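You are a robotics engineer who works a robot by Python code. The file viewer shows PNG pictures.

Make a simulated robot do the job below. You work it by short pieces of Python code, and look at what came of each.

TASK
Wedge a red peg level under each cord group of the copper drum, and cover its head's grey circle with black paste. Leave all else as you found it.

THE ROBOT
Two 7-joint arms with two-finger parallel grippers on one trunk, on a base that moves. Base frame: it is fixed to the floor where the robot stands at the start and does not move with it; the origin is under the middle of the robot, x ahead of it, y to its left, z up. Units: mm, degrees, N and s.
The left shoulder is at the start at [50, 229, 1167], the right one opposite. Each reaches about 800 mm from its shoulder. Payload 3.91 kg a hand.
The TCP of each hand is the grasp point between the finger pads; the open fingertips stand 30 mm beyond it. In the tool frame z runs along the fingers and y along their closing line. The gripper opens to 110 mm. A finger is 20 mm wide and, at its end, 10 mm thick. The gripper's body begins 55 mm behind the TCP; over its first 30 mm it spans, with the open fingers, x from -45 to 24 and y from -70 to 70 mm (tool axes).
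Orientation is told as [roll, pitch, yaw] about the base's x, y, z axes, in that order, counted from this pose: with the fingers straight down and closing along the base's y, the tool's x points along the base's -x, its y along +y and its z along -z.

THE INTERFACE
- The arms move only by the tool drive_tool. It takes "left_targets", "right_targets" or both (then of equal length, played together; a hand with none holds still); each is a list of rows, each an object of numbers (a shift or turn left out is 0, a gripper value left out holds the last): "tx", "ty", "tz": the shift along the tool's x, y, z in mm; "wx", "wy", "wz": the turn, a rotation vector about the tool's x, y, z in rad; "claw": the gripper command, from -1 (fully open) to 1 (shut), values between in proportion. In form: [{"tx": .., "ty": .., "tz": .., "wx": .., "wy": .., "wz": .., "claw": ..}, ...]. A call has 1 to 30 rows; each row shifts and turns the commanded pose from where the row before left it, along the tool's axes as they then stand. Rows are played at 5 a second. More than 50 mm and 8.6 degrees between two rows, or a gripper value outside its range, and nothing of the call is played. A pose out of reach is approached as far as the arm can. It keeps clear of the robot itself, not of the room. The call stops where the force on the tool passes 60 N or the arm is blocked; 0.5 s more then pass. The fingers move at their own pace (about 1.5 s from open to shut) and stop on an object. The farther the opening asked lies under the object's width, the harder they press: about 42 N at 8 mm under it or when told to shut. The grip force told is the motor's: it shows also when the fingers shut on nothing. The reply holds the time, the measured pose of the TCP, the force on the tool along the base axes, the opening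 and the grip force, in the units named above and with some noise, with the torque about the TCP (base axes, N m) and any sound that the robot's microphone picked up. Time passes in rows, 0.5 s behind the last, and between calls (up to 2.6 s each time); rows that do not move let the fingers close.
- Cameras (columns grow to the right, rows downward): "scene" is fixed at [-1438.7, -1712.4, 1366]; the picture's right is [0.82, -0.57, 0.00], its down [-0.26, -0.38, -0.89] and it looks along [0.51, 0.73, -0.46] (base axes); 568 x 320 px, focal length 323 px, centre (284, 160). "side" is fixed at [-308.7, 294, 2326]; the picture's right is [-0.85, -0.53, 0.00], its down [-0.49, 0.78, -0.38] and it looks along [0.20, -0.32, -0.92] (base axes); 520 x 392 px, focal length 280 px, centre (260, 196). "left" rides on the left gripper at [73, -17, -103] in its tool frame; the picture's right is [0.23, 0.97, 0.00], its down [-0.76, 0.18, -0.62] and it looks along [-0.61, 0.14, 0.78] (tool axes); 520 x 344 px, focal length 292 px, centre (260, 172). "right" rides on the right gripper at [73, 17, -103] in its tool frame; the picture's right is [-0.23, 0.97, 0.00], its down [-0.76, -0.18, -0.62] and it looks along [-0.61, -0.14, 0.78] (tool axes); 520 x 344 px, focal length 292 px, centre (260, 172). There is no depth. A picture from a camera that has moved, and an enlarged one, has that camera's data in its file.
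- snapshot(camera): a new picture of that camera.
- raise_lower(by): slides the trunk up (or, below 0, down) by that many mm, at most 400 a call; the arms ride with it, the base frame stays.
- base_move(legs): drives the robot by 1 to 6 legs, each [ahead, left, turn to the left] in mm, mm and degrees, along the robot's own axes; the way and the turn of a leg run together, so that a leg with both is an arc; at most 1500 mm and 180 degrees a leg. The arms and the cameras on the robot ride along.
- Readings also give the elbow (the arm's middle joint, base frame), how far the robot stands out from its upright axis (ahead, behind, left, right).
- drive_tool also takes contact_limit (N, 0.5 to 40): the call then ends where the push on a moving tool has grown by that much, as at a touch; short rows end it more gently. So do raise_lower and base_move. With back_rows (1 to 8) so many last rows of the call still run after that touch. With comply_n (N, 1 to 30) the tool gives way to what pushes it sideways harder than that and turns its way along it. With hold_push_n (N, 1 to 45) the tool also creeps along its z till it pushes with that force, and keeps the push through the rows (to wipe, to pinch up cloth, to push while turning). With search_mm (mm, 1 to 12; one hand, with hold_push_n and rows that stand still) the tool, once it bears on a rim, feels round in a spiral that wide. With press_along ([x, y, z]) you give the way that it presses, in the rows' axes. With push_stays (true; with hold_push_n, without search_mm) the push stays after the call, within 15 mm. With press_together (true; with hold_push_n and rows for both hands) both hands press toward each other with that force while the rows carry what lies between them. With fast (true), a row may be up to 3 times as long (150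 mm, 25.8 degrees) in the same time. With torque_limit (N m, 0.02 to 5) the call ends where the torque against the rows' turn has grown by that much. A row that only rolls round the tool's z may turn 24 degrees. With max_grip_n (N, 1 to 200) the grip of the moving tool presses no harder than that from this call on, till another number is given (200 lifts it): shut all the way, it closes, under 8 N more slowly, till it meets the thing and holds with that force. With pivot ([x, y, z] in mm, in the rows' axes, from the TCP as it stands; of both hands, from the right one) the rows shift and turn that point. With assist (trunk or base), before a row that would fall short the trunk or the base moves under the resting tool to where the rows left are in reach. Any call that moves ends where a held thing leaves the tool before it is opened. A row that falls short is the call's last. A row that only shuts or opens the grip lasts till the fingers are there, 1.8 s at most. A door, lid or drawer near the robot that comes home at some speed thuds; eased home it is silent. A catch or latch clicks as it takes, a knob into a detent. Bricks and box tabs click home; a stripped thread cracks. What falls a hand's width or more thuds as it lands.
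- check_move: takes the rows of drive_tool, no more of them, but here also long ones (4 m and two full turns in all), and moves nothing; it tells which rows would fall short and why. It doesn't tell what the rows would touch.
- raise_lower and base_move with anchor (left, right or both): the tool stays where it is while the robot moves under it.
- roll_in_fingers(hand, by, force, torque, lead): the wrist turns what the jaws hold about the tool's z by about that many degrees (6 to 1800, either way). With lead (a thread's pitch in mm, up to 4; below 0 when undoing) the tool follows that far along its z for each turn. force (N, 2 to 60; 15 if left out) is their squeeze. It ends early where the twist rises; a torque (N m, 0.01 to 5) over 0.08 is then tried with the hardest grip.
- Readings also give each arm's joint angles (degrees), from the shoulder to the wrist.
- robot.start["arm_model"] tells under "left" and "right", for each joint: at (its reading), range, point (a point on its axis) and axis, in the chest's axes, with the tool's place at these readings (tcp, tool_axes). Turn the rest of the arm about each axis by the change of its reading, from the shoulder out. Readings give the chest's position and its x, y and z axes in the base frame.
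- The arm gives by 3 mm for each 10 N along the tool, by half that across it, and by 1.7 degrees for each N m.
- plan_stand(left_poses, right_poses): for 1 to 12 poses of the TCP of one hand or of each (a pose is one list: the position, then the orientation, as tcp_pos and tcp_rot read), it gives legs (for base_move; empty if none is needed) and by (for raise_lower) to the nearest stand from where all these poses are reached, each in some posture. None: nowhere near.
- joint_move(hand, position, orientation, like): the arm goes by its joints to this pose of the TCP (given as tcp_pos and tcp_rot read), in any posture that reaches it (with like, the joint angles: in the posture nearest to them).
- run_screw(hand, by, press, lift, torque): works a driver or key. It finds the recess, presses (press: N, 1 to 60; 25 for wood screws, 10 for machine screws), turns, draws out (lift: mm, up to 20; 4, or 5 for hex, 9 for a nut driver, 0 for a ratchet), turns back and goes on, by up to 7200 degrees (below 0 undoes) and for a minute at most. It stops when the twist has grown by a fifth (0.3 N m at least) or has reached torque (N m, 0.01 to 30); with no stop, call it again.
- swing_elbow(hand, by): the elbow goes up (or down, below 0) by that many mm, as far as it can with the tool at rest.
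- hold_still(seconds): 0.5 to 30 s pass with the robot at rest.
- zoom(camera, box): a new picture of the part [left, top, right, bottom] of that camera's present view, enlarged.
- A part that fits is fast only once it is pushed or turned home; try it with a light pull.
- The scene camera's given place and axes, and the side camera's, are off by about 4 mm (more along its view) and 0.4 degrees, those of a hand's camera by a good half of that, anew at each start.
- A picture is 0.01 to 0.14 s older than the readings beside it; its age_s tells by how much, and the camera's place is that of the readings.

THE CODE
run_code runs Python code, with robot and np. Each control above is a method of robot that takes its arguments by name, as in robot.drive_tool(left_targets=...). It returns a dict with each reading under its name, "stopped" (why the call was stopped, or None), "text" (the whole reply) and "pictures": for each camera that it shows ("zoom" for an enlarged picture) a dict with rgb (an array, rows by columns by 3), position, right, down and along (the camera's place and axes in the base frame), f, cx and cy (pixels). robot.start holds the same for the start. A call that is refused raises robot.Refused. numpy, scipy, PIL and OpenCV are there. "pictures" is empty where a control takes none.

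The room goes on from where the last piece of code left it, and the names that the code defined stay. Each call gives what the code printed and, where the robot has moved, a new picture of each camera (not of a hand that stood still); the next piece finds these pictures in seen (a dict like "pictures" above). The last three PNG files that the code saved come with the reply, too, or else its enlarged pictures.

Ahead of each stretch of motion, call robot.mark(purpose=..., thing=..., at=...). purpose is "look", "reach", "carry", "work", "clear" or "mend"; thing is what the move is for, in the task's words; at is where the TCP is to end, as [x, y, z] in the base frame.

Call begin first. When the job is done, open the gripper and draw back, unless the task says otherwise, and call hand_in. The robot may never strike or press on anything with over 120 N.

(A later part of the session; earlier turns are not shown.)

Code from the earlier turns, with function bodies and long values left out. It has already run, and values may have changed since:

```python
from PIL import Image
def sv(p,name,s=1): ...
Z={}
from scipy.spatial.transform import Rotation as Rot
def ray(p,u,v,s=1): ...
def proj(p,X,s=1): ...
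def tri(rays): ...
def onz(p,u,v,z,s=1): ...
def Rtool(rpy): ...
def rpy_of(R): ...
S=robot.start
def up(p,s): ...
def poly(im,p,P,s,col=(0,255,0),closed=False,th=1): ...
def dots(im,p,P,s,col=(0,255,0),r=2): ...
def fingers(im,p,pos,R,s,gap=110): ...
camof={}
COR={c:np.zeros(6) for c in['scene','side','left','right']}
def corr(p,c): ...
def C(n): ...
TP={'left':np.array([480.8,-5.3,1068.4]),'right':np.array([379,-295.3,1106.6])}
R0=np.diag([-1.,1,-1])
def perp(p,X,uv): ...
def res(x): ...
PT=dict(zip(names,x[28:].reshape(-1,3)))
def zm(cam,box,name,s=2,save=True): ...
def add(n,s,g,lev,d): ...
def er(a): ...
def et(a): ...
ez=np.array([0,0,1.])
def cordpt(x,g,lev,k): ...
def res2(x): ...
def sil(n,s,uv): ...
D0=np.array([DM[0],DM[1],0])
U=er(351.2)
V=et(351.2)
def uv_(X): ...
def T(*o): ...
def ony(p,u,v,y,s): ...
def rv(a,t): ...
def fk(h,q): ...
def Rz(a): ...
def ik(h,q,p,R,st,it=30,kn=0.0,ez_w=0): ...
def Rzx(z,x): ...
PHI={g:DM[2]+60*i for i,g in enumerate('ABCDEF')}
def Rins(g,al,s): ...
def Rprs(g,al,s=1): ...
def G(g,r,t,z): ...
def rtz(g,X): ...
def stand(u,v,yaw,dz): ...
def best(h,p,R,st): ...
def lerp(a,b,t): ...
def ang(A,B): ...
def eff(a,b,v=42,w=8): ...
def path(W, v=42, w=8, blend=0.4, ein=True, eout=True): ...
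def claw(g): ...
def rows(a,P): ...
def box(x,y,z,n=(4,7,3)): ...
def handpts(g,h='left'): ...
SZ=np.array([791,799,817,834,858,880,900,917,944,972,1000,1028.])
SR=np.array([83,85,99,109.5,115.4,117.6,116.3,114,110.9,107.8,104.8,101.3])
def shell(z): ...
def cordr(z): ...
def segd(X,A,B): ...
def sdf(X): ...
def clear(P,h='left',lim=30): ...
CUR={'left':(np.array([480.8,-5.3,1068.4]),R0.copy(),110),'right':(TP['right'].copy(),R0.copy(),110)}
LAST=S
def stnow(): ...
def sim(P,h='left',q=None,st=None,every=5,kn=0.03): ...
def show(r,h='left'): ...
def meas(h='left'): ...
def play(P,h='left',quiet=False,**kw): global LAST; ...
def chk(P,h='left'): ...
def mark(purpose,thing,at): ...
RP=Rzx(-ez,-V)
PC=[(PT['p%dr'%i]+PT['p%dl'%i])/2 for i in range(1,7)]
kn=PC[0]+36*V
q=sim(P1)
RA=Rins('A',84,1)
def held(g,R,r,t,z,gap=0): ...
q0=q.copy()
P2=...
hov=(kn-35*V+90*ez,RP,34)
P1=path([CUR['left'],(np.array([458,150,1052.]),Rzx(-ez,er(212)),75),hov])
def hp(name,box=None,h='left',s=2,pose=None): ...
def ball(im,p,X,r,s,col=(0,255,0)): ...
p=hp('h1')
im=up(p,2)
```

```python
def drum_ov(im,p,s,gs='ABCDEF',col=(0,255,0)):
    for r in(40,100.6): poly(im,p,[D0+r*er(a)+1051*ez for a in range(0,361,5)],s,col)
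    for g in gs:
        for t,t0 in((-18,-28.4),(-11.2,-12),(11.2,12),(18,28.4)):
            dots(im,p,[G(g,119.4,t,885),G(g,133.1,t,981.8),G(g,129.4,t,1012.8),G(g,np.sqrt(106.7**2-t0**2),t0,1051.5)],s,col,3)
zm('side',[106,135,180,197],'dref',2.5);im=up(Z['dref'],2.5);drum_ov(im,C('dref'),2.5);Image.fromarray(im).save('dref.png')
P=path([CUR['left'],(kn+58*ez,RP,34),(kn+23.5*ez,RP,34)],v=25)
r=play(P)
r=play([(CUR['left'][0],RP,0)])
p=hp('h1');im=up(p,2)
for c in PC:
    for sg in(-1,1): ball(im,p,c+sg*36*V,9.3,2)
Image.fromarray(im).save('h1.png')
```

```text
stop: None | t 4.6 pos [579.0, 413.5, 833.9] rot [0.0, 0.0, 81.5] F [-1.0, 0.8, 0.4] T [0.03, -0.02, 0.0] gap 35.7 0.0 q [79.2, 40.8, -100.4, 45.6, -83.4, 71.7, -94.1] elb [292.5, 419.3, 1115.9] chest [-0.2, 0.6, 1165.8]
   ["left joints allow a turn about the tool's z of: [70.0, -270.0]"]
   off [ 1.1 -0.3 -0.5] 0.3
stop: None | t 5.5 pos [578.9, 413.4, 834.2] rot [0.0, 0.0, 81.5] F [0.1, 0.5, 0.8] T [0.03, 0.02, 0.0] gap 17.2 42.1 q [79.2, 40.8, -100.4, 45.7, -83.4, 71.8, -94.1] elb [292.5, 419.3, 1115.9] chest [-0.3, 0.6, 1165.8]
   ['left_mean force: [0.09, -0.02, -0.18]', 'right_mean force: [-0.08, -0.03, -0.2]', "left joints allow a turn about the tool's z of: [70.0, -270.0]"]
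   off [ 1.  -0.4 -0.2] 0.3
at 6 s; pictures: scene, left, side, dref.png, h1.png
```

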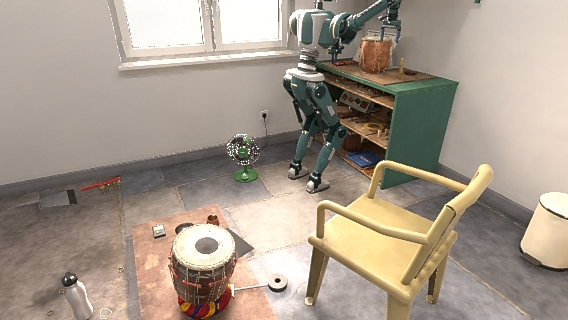

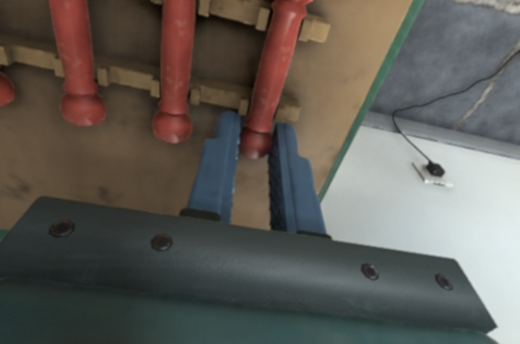

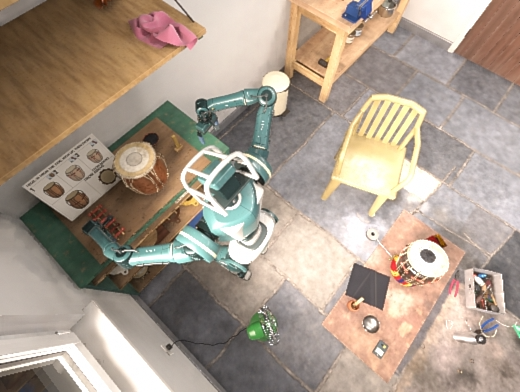

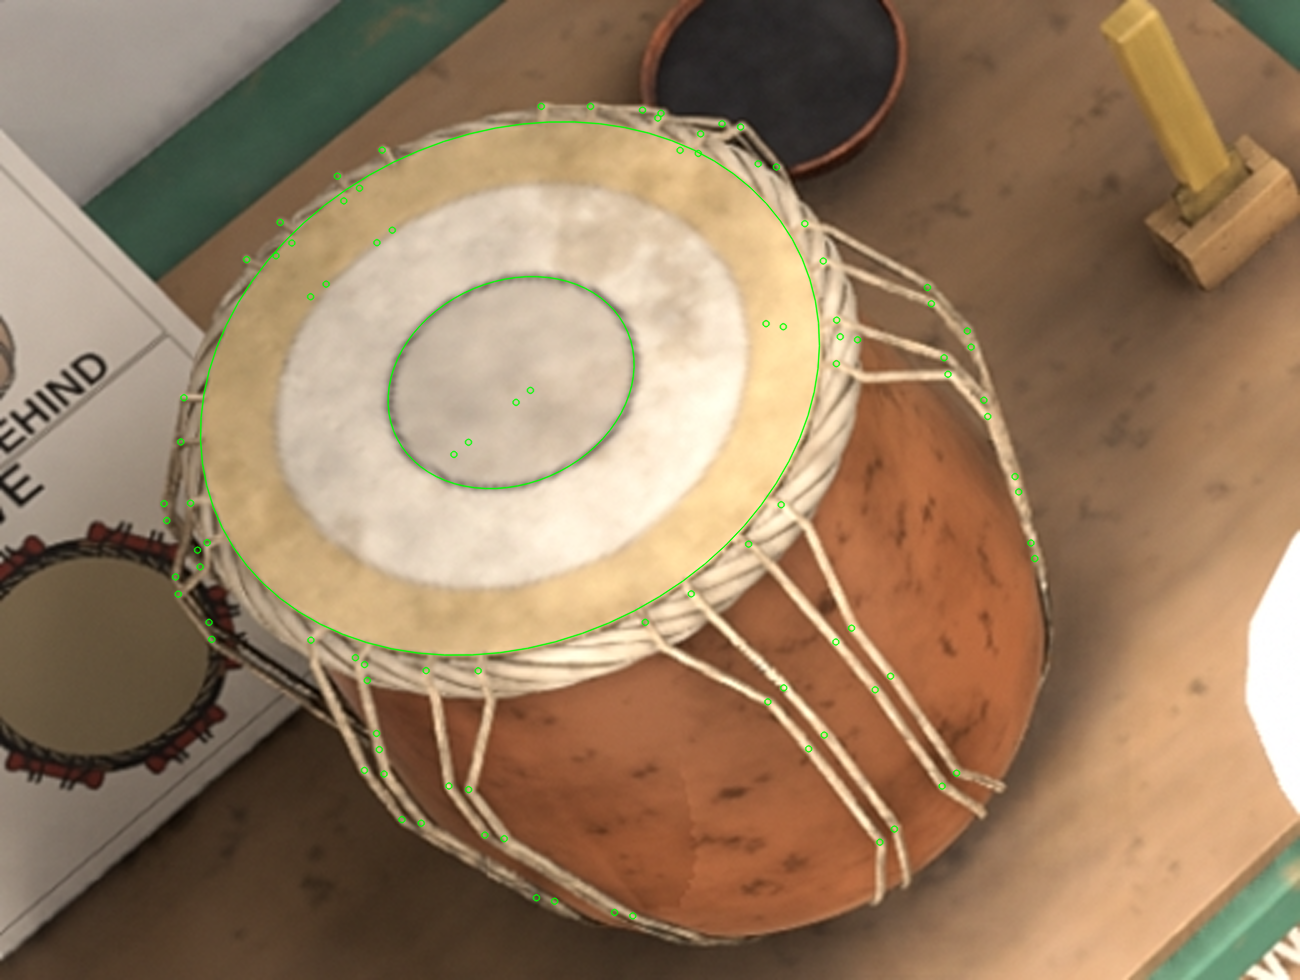

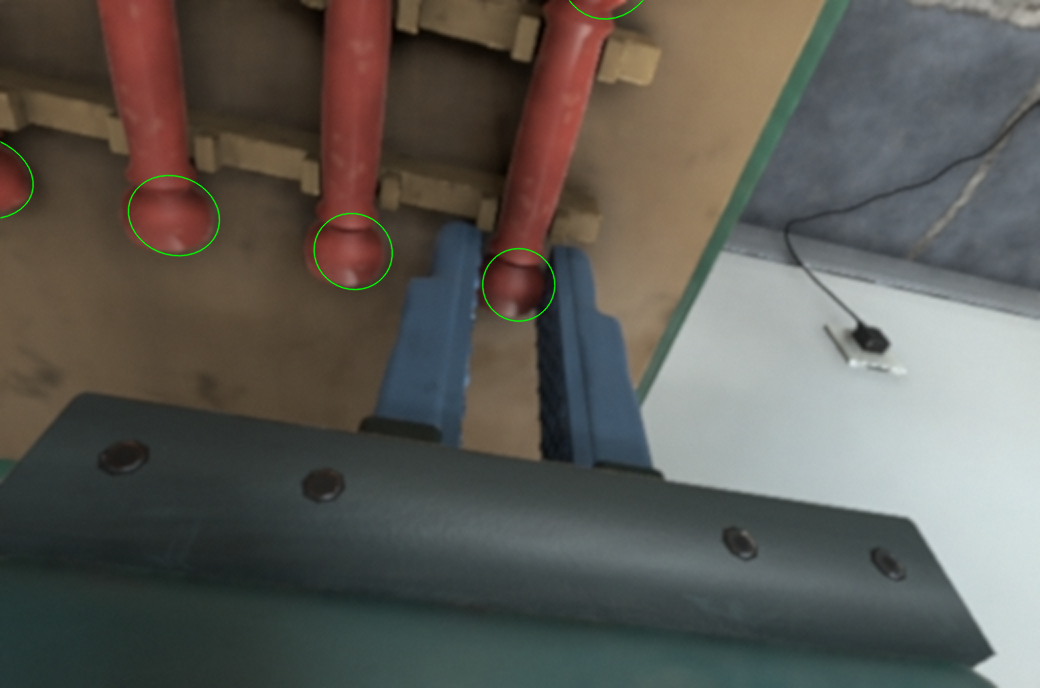

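```python
def sync(h='left',k=.6):
    p,R=meas(h);c=CUR[h];CUR[h]=lerp(c,(p,R,c[2]),k)
def intool(X,h='left'): return CUR[h][1].T@(X-CUR[h][0])
sync(k=.8)
Z['grip1']=Z['h1'];camof['grip1']='left'
print(intool(kn),intool(kn-72*V))
RA=Rins('A',60,1)
c=CUR['left'];pre=held('A',RA,119,-114,997)
mark('carry','red peg',held('A',RA,118,-40,997)[0])
P=path([c,(c[0]+60*ez,c[1],0),held('A',lerp(c,pre,.85)[1],135,-175,990),pre],v=38)
print(clear(P));r=play(P)
def peg_ov(im,p,s,h='left',A=(0,0,23.5),B=(72,0,23.5)):
    pm,Rm=meas(h)
    for x in(A,B): ball(im,p,pm+Rm@np.array(x),9.3,s,(0,255,255))
def look(cam,X,wmm,name,s=2.2,ov=None):
    p0=corr(S['pictures'][cam],COR[cam]);q=proj(p0,X);w=wmm*p0['f']/((X-p0['position'])@p0['along']);H,W=p0['rgb'].shape[:2];hh=w*H/W
    zm(cam,[q[0]-w/2,max(0,q[1]-hh/2),q[0]+w/2,q[1]+hh/2],name,s);p=C(name);im=up(p,s)
    if ov: ov(im,p,s)
    Image.fromarray(im).save(name+'.png');return p
p=hp('h1');im=up(p,2);peg_ov(im,p,2);Image.fromarray(im).save('h1.png')
look('scene',G('A',118,-40,990),220,'sv',ov=peg_ov);look('side',G('A',118,-40,990),260,'ov',ov=peg_ov)
```

```text
[-0.2  0.9 23.3] [71.8  1.2 23.3]
{('fing', 'board'): (27.6, 0), ('fing', 'cord'): (22.5, 11)}
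stop: None | t 8.4 pos [516.7, 158.8, 1008.0] rot [-60.0, 0.1, 81.2] F [0.4, 0.7, 0.2] T [0.02, -0.02, 0.0] gap 17.2 42.4 q [84.4, 52.9, -97.1, 125.8, -160.0, 64.6, -6.2] elb [251.3, 463.6, 1143.8] chest [-0.3, 0.6, 1166.3]
   ["left joints allow a turn about the tool's z of: [200.0, -210.0]"]
   off [-2.6  0.5 -1. ] 0.1
at 8 s; pictures: scene, left, side, h1.png, sv.png, ov.png
```

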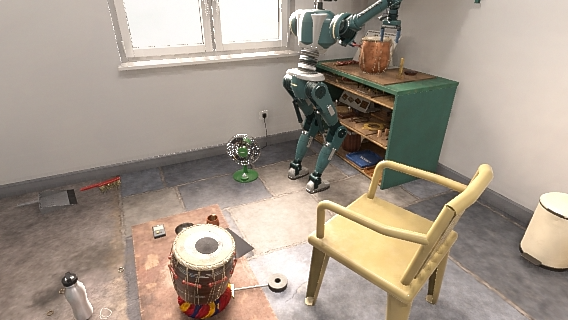

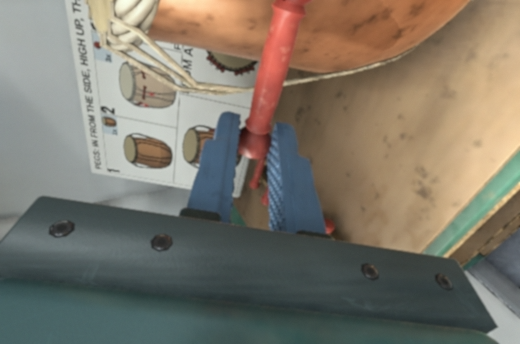

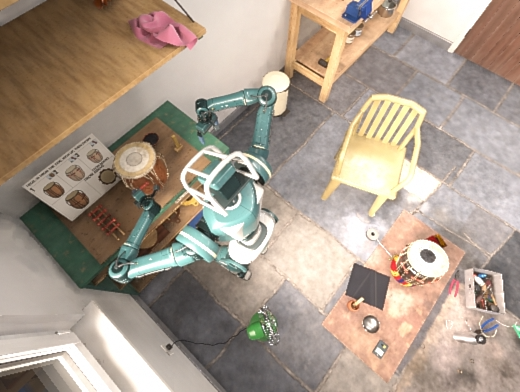

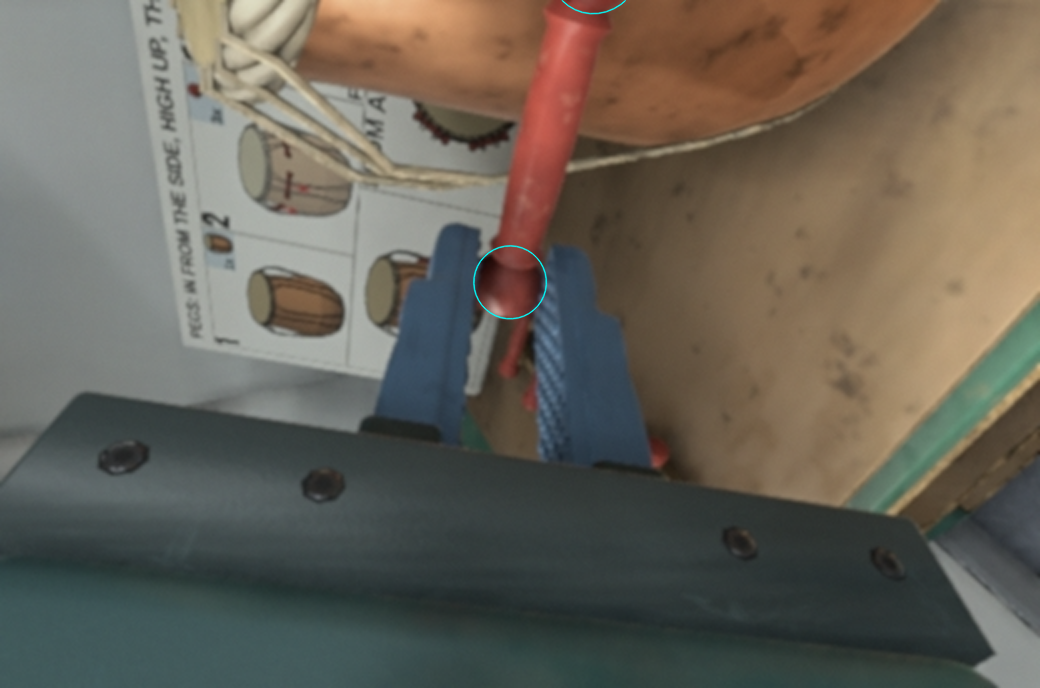

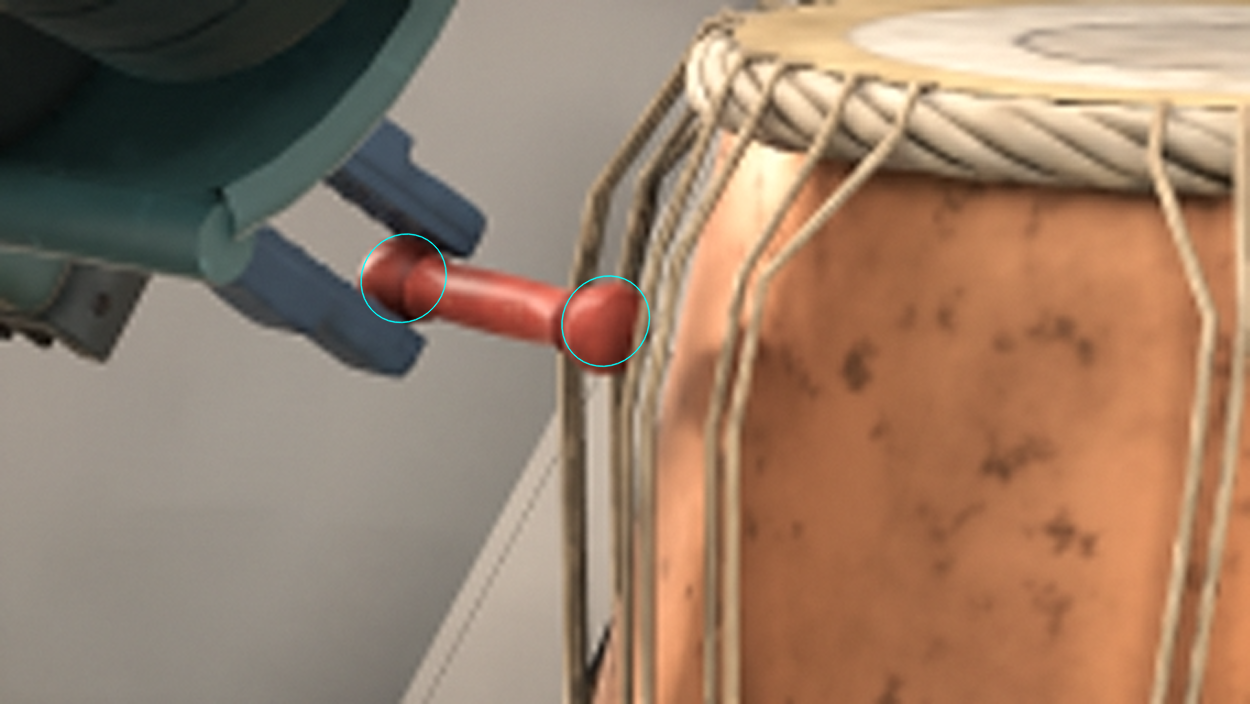

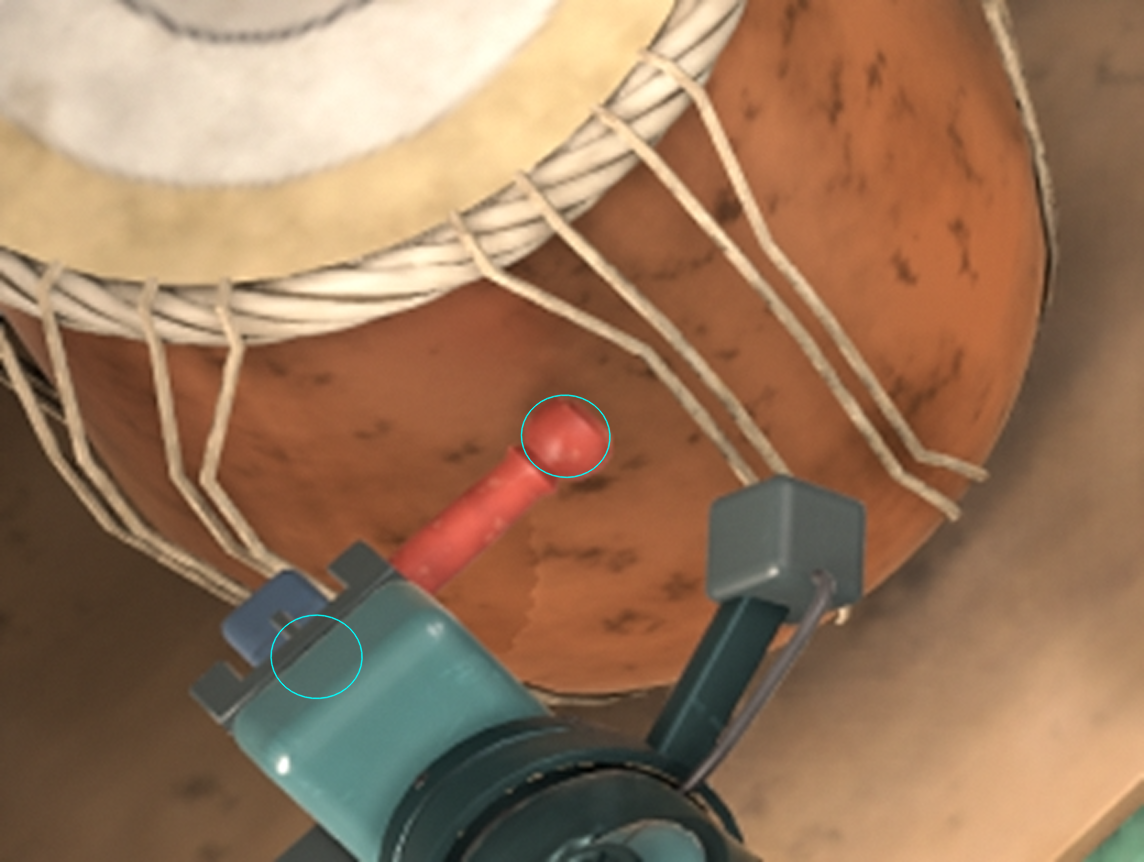

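```python
X=T(('sv',2.2,603,327),('ov',2.2,566,438));print(rtz('A',X[0]),X[2])
pm,Rm=meas();print(rtz('A',pm+Rm@np.array([72,0,23.5])),rtz('A',pm+Rm@np.array([0,0,23.5])))
print(rtz('A',Z['h1']['position']-Rm@np.array([73,-17,-103])+Rm@np.array([0,0,23.5])))
def fkpose(h='left',r=None):
    r=r or LAST;p,R,_,_=fk(h,r[h+'_joint angles']);B=np.array(r['chest axes']).T;return np.array(r['chest position'])+B@p,B@R
pf,Rf=fkpose();print(rtz('A',pf+Rf@np.array([0,0,23.5])))
for z in(1005,997,990,985,980): print(z,shell(z)+9.3,cordr(z)-1.5-9.3)
print(LAST['chest axes'])
```

```text
[122.  -42.6 995.4] [0.4 0.4]
[122.  -42.1 996.4] [ 122.1 -114.1  996.3]
[ 121.3 -114.3  995.4]
[ 122.5 -115.   996.4]
1005 113.475 119.68064516129031
997 114.42142857142856 120.58387096774193
990 115.17142857142856 121.37419354838708
985 115.70714285714286 121.93870967741934
980 116.24285714285713 122.04524793388431
[[1.0, 0.0, 0.0], [0.0, 1.0, 0.0], [0.0, 0.0, 1.0]]
at 8 s; pictures: none, as the robot has not moved
```

```python
def held(g,R,r,t,z,gap=0): return (G(g,r,t,z)-23.5*R[:,2],R,gap)
CUR['left']=held('A',RA,122,-114.3,995.8)
def where(g):
    pm,Rm=meas();print('   knob',rtz(g,pm+23.5*Rm[:,2]),'F(r,t,z)',rtz(g,D0+np.array(LAST.get('left_mean force',LAST['left_wrist_force']))))
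P=path([CUR['left'],held('A',RA,117.9,-104,995),held('A',RA,117.9,-52,995),held('A',RA,118.5,-40,994)],v=6,ein=False,eout=False)
print(len(P),clear(P));r=play(P,contact_limit=4);where('A')
p=hp('h1')
look('scene',G('A',118,0,980),220,'sv',ov=peg_ov);look('side',G('A',118,0,990),260,'ov',ov=drum_ov)
```

```text
13 {('fing', 'cord'): (6.8, 12), ('fing', 'shell'): (3.9, 12)}
stop: None | t 11.8 pos [509.6, 84.5, 1006.4] rot [-60.0, 0.1, 81.2] F [0.1, -0.3, -0.6] T [0.0, -0.01, -0.02] gap 17.2 42.0 q [83.7, 38.1, -96.7, 123.0, -160.5, 75.6, -1.1] elb [302.5, 406.5, 1136.8] chest [-0.3, 0.6, 1166.4]
   ["left joints allow a turn about the tool's z of: [220.0, -180.0]"]
   off [ 0.8 -0.5  0.6] 0.1
   knob [117.7 -39.6 994.7] F(r,t,z) [-0.1  0.3 -0.6]
at 12 s; pictures: scene, left, side, h1.png, sv.png, ov.png
```

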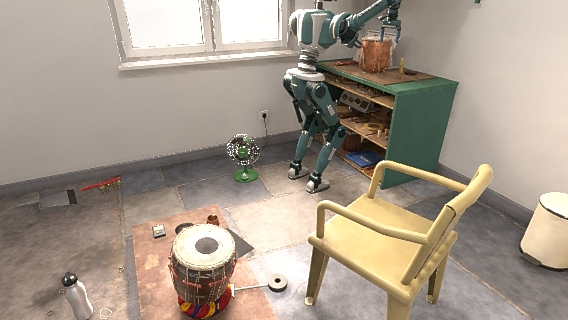

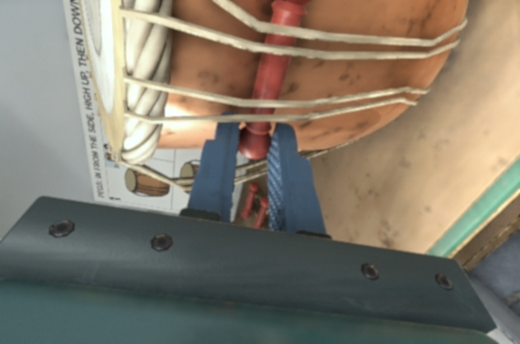

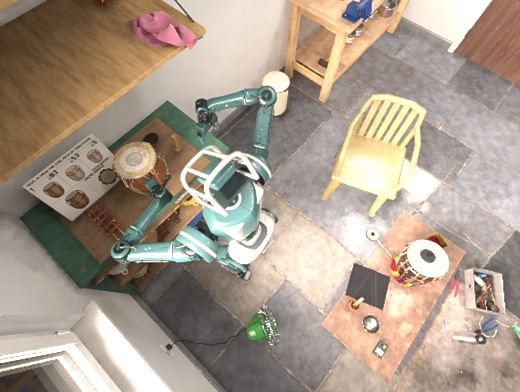

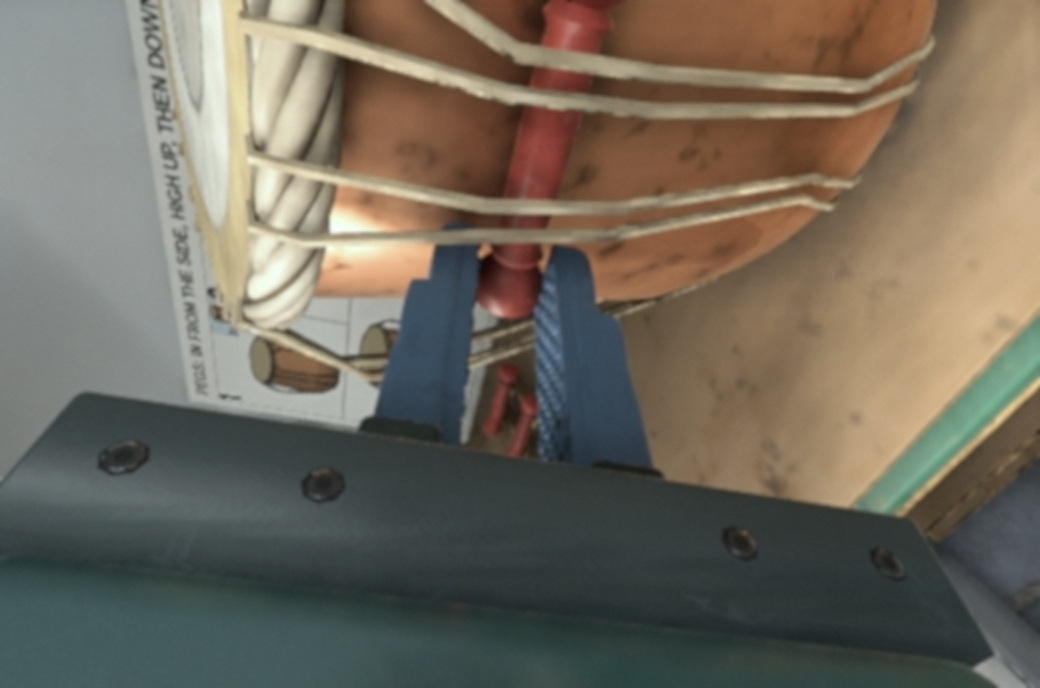

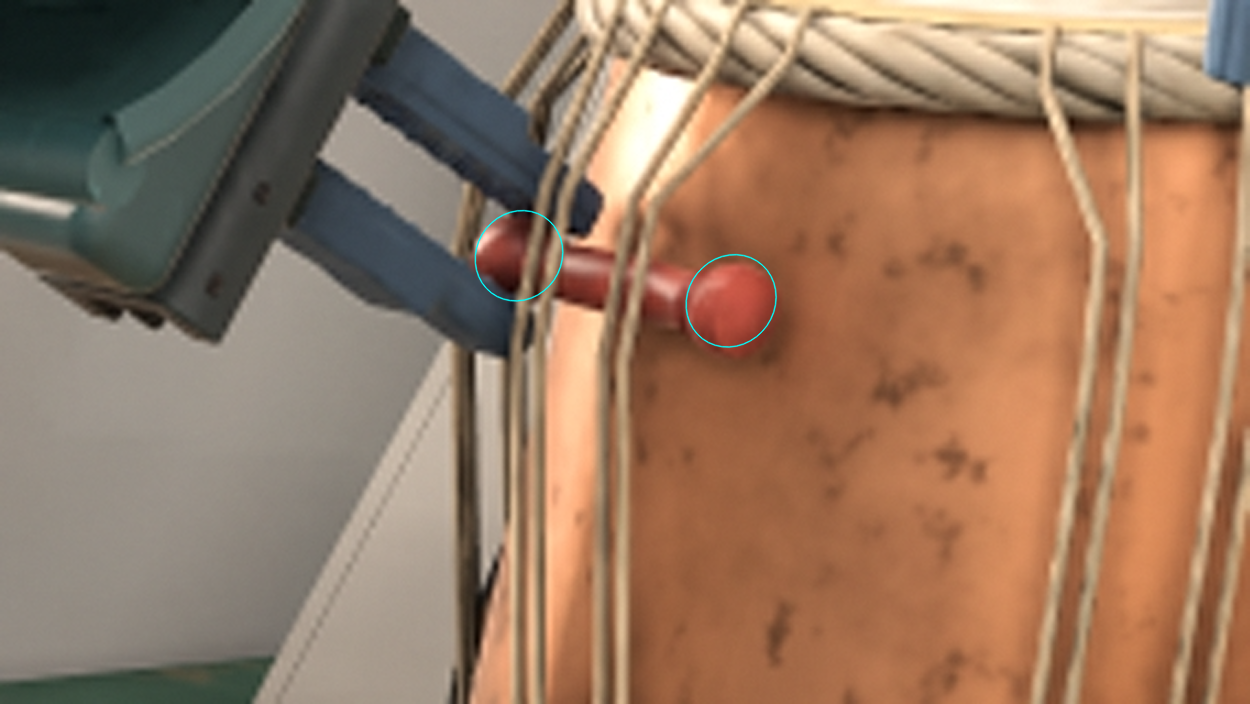

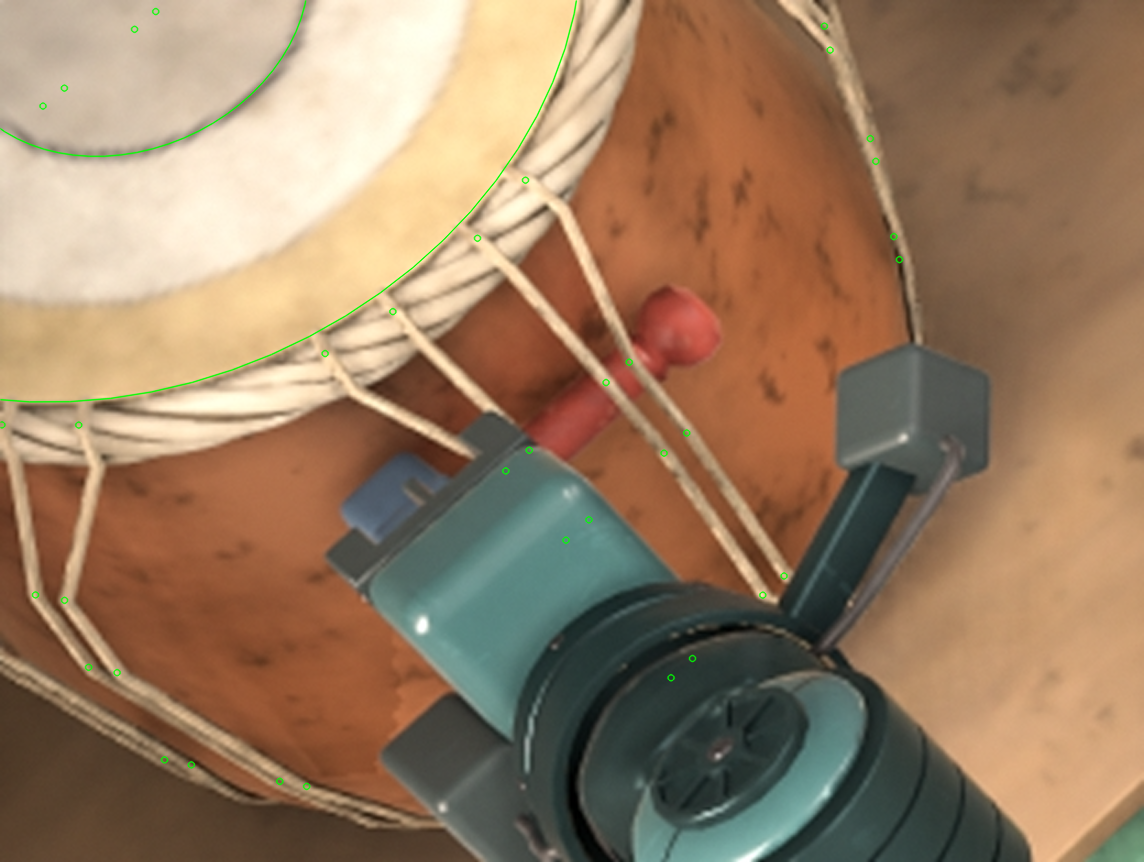

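```python
sync(k=.5)
mark('work','red peg',held('A',RA,118.8,-40,932)[0])
P=path([CUR['left'],held('A',RA,121.3,-40.5,962),held('A',RA,118.8,-40.5,932)],v=5,ein=False,eout=False)
print(len(P),clear(P));r=play(P,contact_limit=4);where('A')
p=hp('h1')
look('scene',G('A',118,0,950),220,'sv',ov=peg_ov);look('side',G('A',118,0,990),260,'ov',ov=drum_ov)
```

```text
13 {('fing', 'shell'): (-2.5, 12), ('fing', 'cord'): (6.2, 0), ('body', 'cord'): (27.6, 12)}
stop: stopped in row 12 (left hand): the force on the tool changed by as much as was asked; the commanded pose now lies on the row's line, as far along as the tool got | t 14.8 pos [506.8, 84.9, 956.1] rot [-60.0, 0.0, 81.3] F [-0.4, -0.2, -2.4] T [0.05, 0.02, 0.04] gap 17.3 41.9 q [105.9, 25.8, -131.2, 120.6, -163.3, 66.9, 30.0] elb [326.9, 350.7, 1230.0] chest [0.8, -0.2, 1164.2]
   ["left joints allow a turn about the tool's z of: [220.0, -150.0]", "stopped in row 12 (left hand): the force on the tool changed by as much as was asked; the commanded pose now lies on the row's line, as far along as the tool got"]
   off [-1.8 -0.6 12.4] 0.2
   knob [120.5 -39.7 944.4] F(r,t,z) [ 0.4  0.3 -2.4]
at 15 s; pictures: scene, left, side, h1.png, sv.png, ov.png
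```

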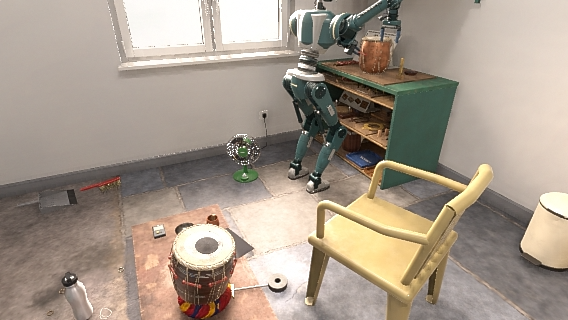

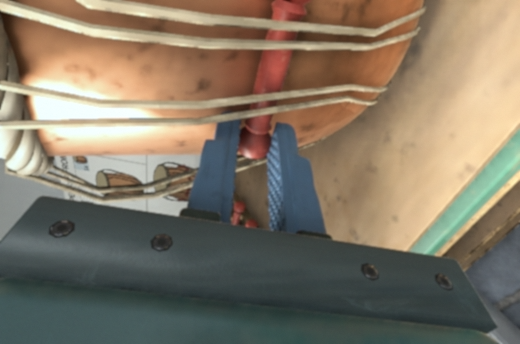

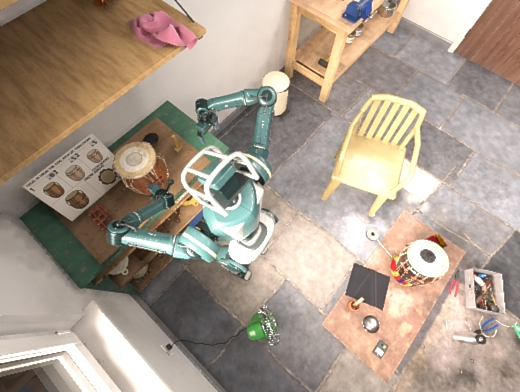

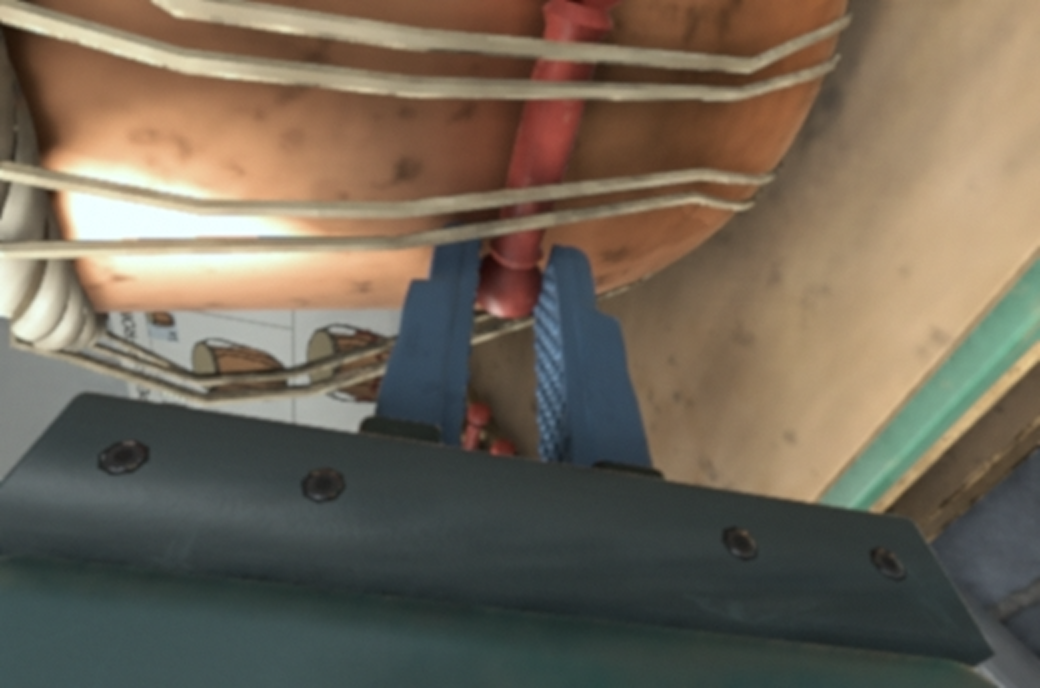

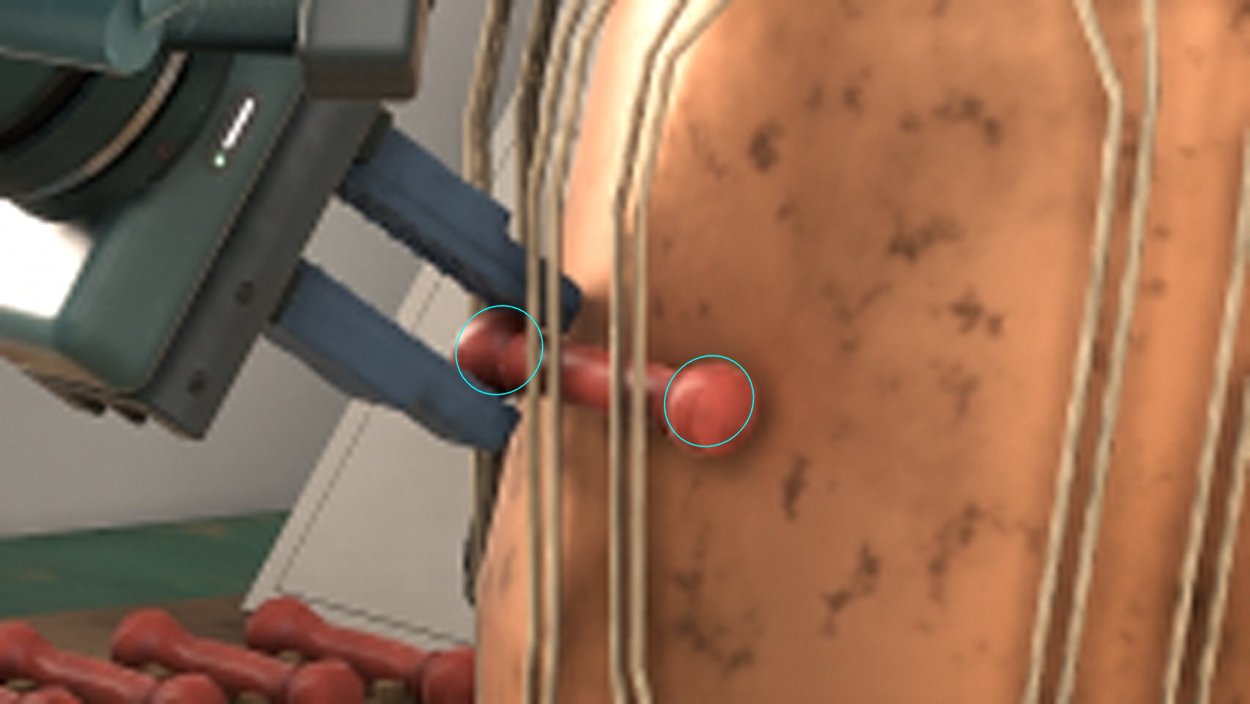

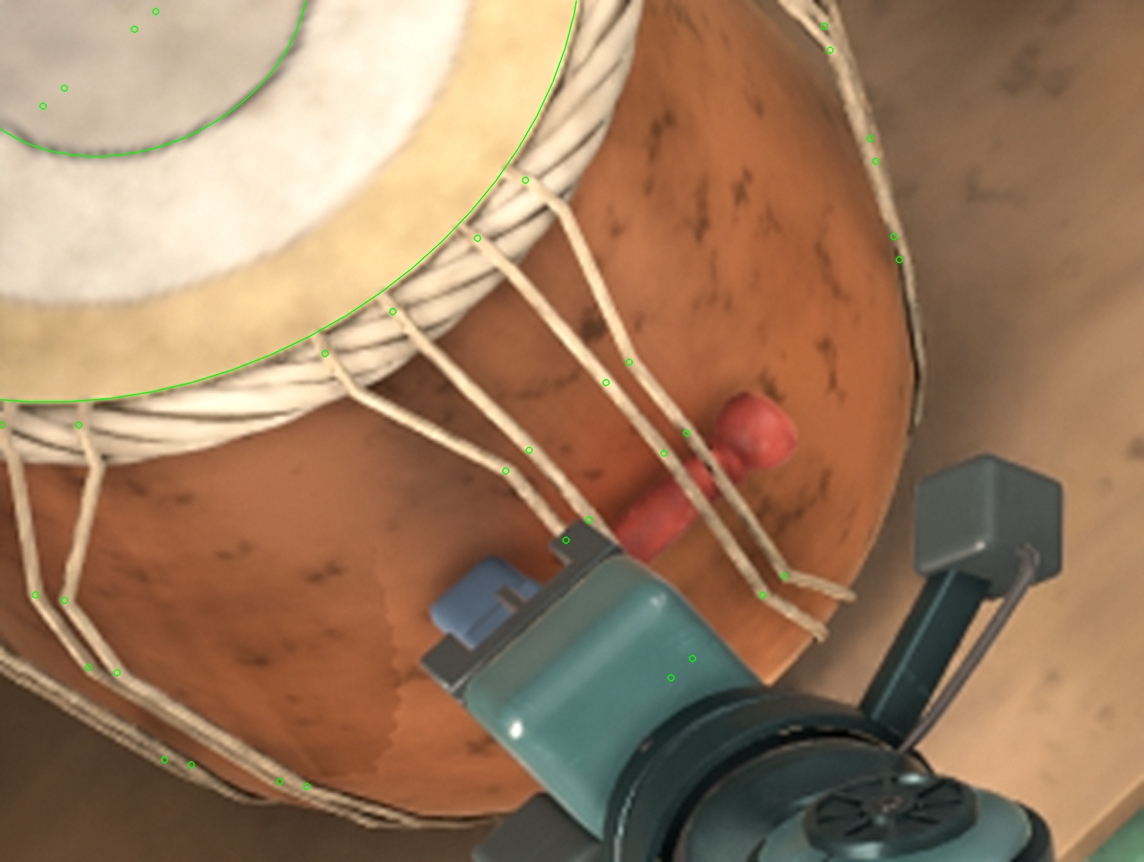

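```python
def outer(g,R): y=R[:,1]; return y if y[2]<0 else -y
g='A';R=RA;Rq=Rprs(g,50)
c=CUR['left'];o=outer(g,R)
mark('reach','red peg',held(g,Rq,119,0,935)[0])
a=(c[0]+2.5*o,c[1],24)
P=[a,a,a]+path([a,(a[0]+3*o-22*R[:,2],R,28),held(g,lerp(a,(a[0],Rq,0),.25)[1],168,-32,966,50),held(g,Rq,150,-2,962,108)],v=25)
print(len(P),clear(P));sim(P)
r=play(P);where(g)
def lev_ov(g,zs=(940,930,920),rr=119):
    def f(im,p,s):
        for z in zs: poly(im,p,[G(g,rr,-50,z),G(g,rr,50,z)],s,(0,255,255))
        for t in(-36,0,36): poly(im,p,[G(g,rr,t,zs[0]),G(g,rr,t,zs[-1])],s,(0,255,255))
        drum_ov(im,p,s,g)
    return f
p=hp('h1');im=up(p,2);lev_ov(g)(im,p,2);Image.fromarray(im).save('h1.png')
look('scene',G('A',118,0,950),220,'sv');look('side',G('A',118,0,990),260,'ov',ov=drum_ov)
```

```text
18 {('fing', 'shell'): (-0.2, 0), ('fing', 'cord'): (0.0, 11)}
   3 [ 101.3   29.8 -125.8  122.9 -164.    70.1   24.5] e2 elb [ 324.2  369.2 1207.2] clr 135
   4 [ 102.1   30.9 -125.3  126.4 -164.    72.1   21.4] e0 elb [ 320.9  374.5 1210.3] clr 150
   9 [ 108.9   28.4 -126.8  129.4 -155.7   69.4  -13.8] e0 elb [ 319.2  362.7 1243.6] clr 166
   14 [ 112.3   22.6 -127.   124.8 -146.    65.5  -51.3] e0 elb [ 325.1  333.7 1264.2] clr 151
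   17 [ 111.7   21.4 -125.4  123.  -142.9   66.1  -65.9] e0 elb [ 328.3  327.2 1262.2] clr 147
stop: None | t 18.8 pos [474.6, 53.3, 977.6] rot [0.4, -50.0, -9.6] F [0.7, -0.6, 0.1] T [0.03, 0.04, -0.05] gap 106.6 0.0 q [117.8, 17.1, -131.8, 123.0, -142.0, 61.2, -59.8] elb [320.4, 302.9, 1293.2] chest [0.7, 0.2, 1164.4]
   ["left joints allow a turn about the tool's z of: [130.0, -290.0]"]
   off [0.4 1.4 0.5] 0.5
   knob [149.8  -3.3 962.5] F(r,t,z) [-0.8  0.5  0.1]
at 19 s; pictures: scene, left, side, h1.png, sv.png, ov.png
```

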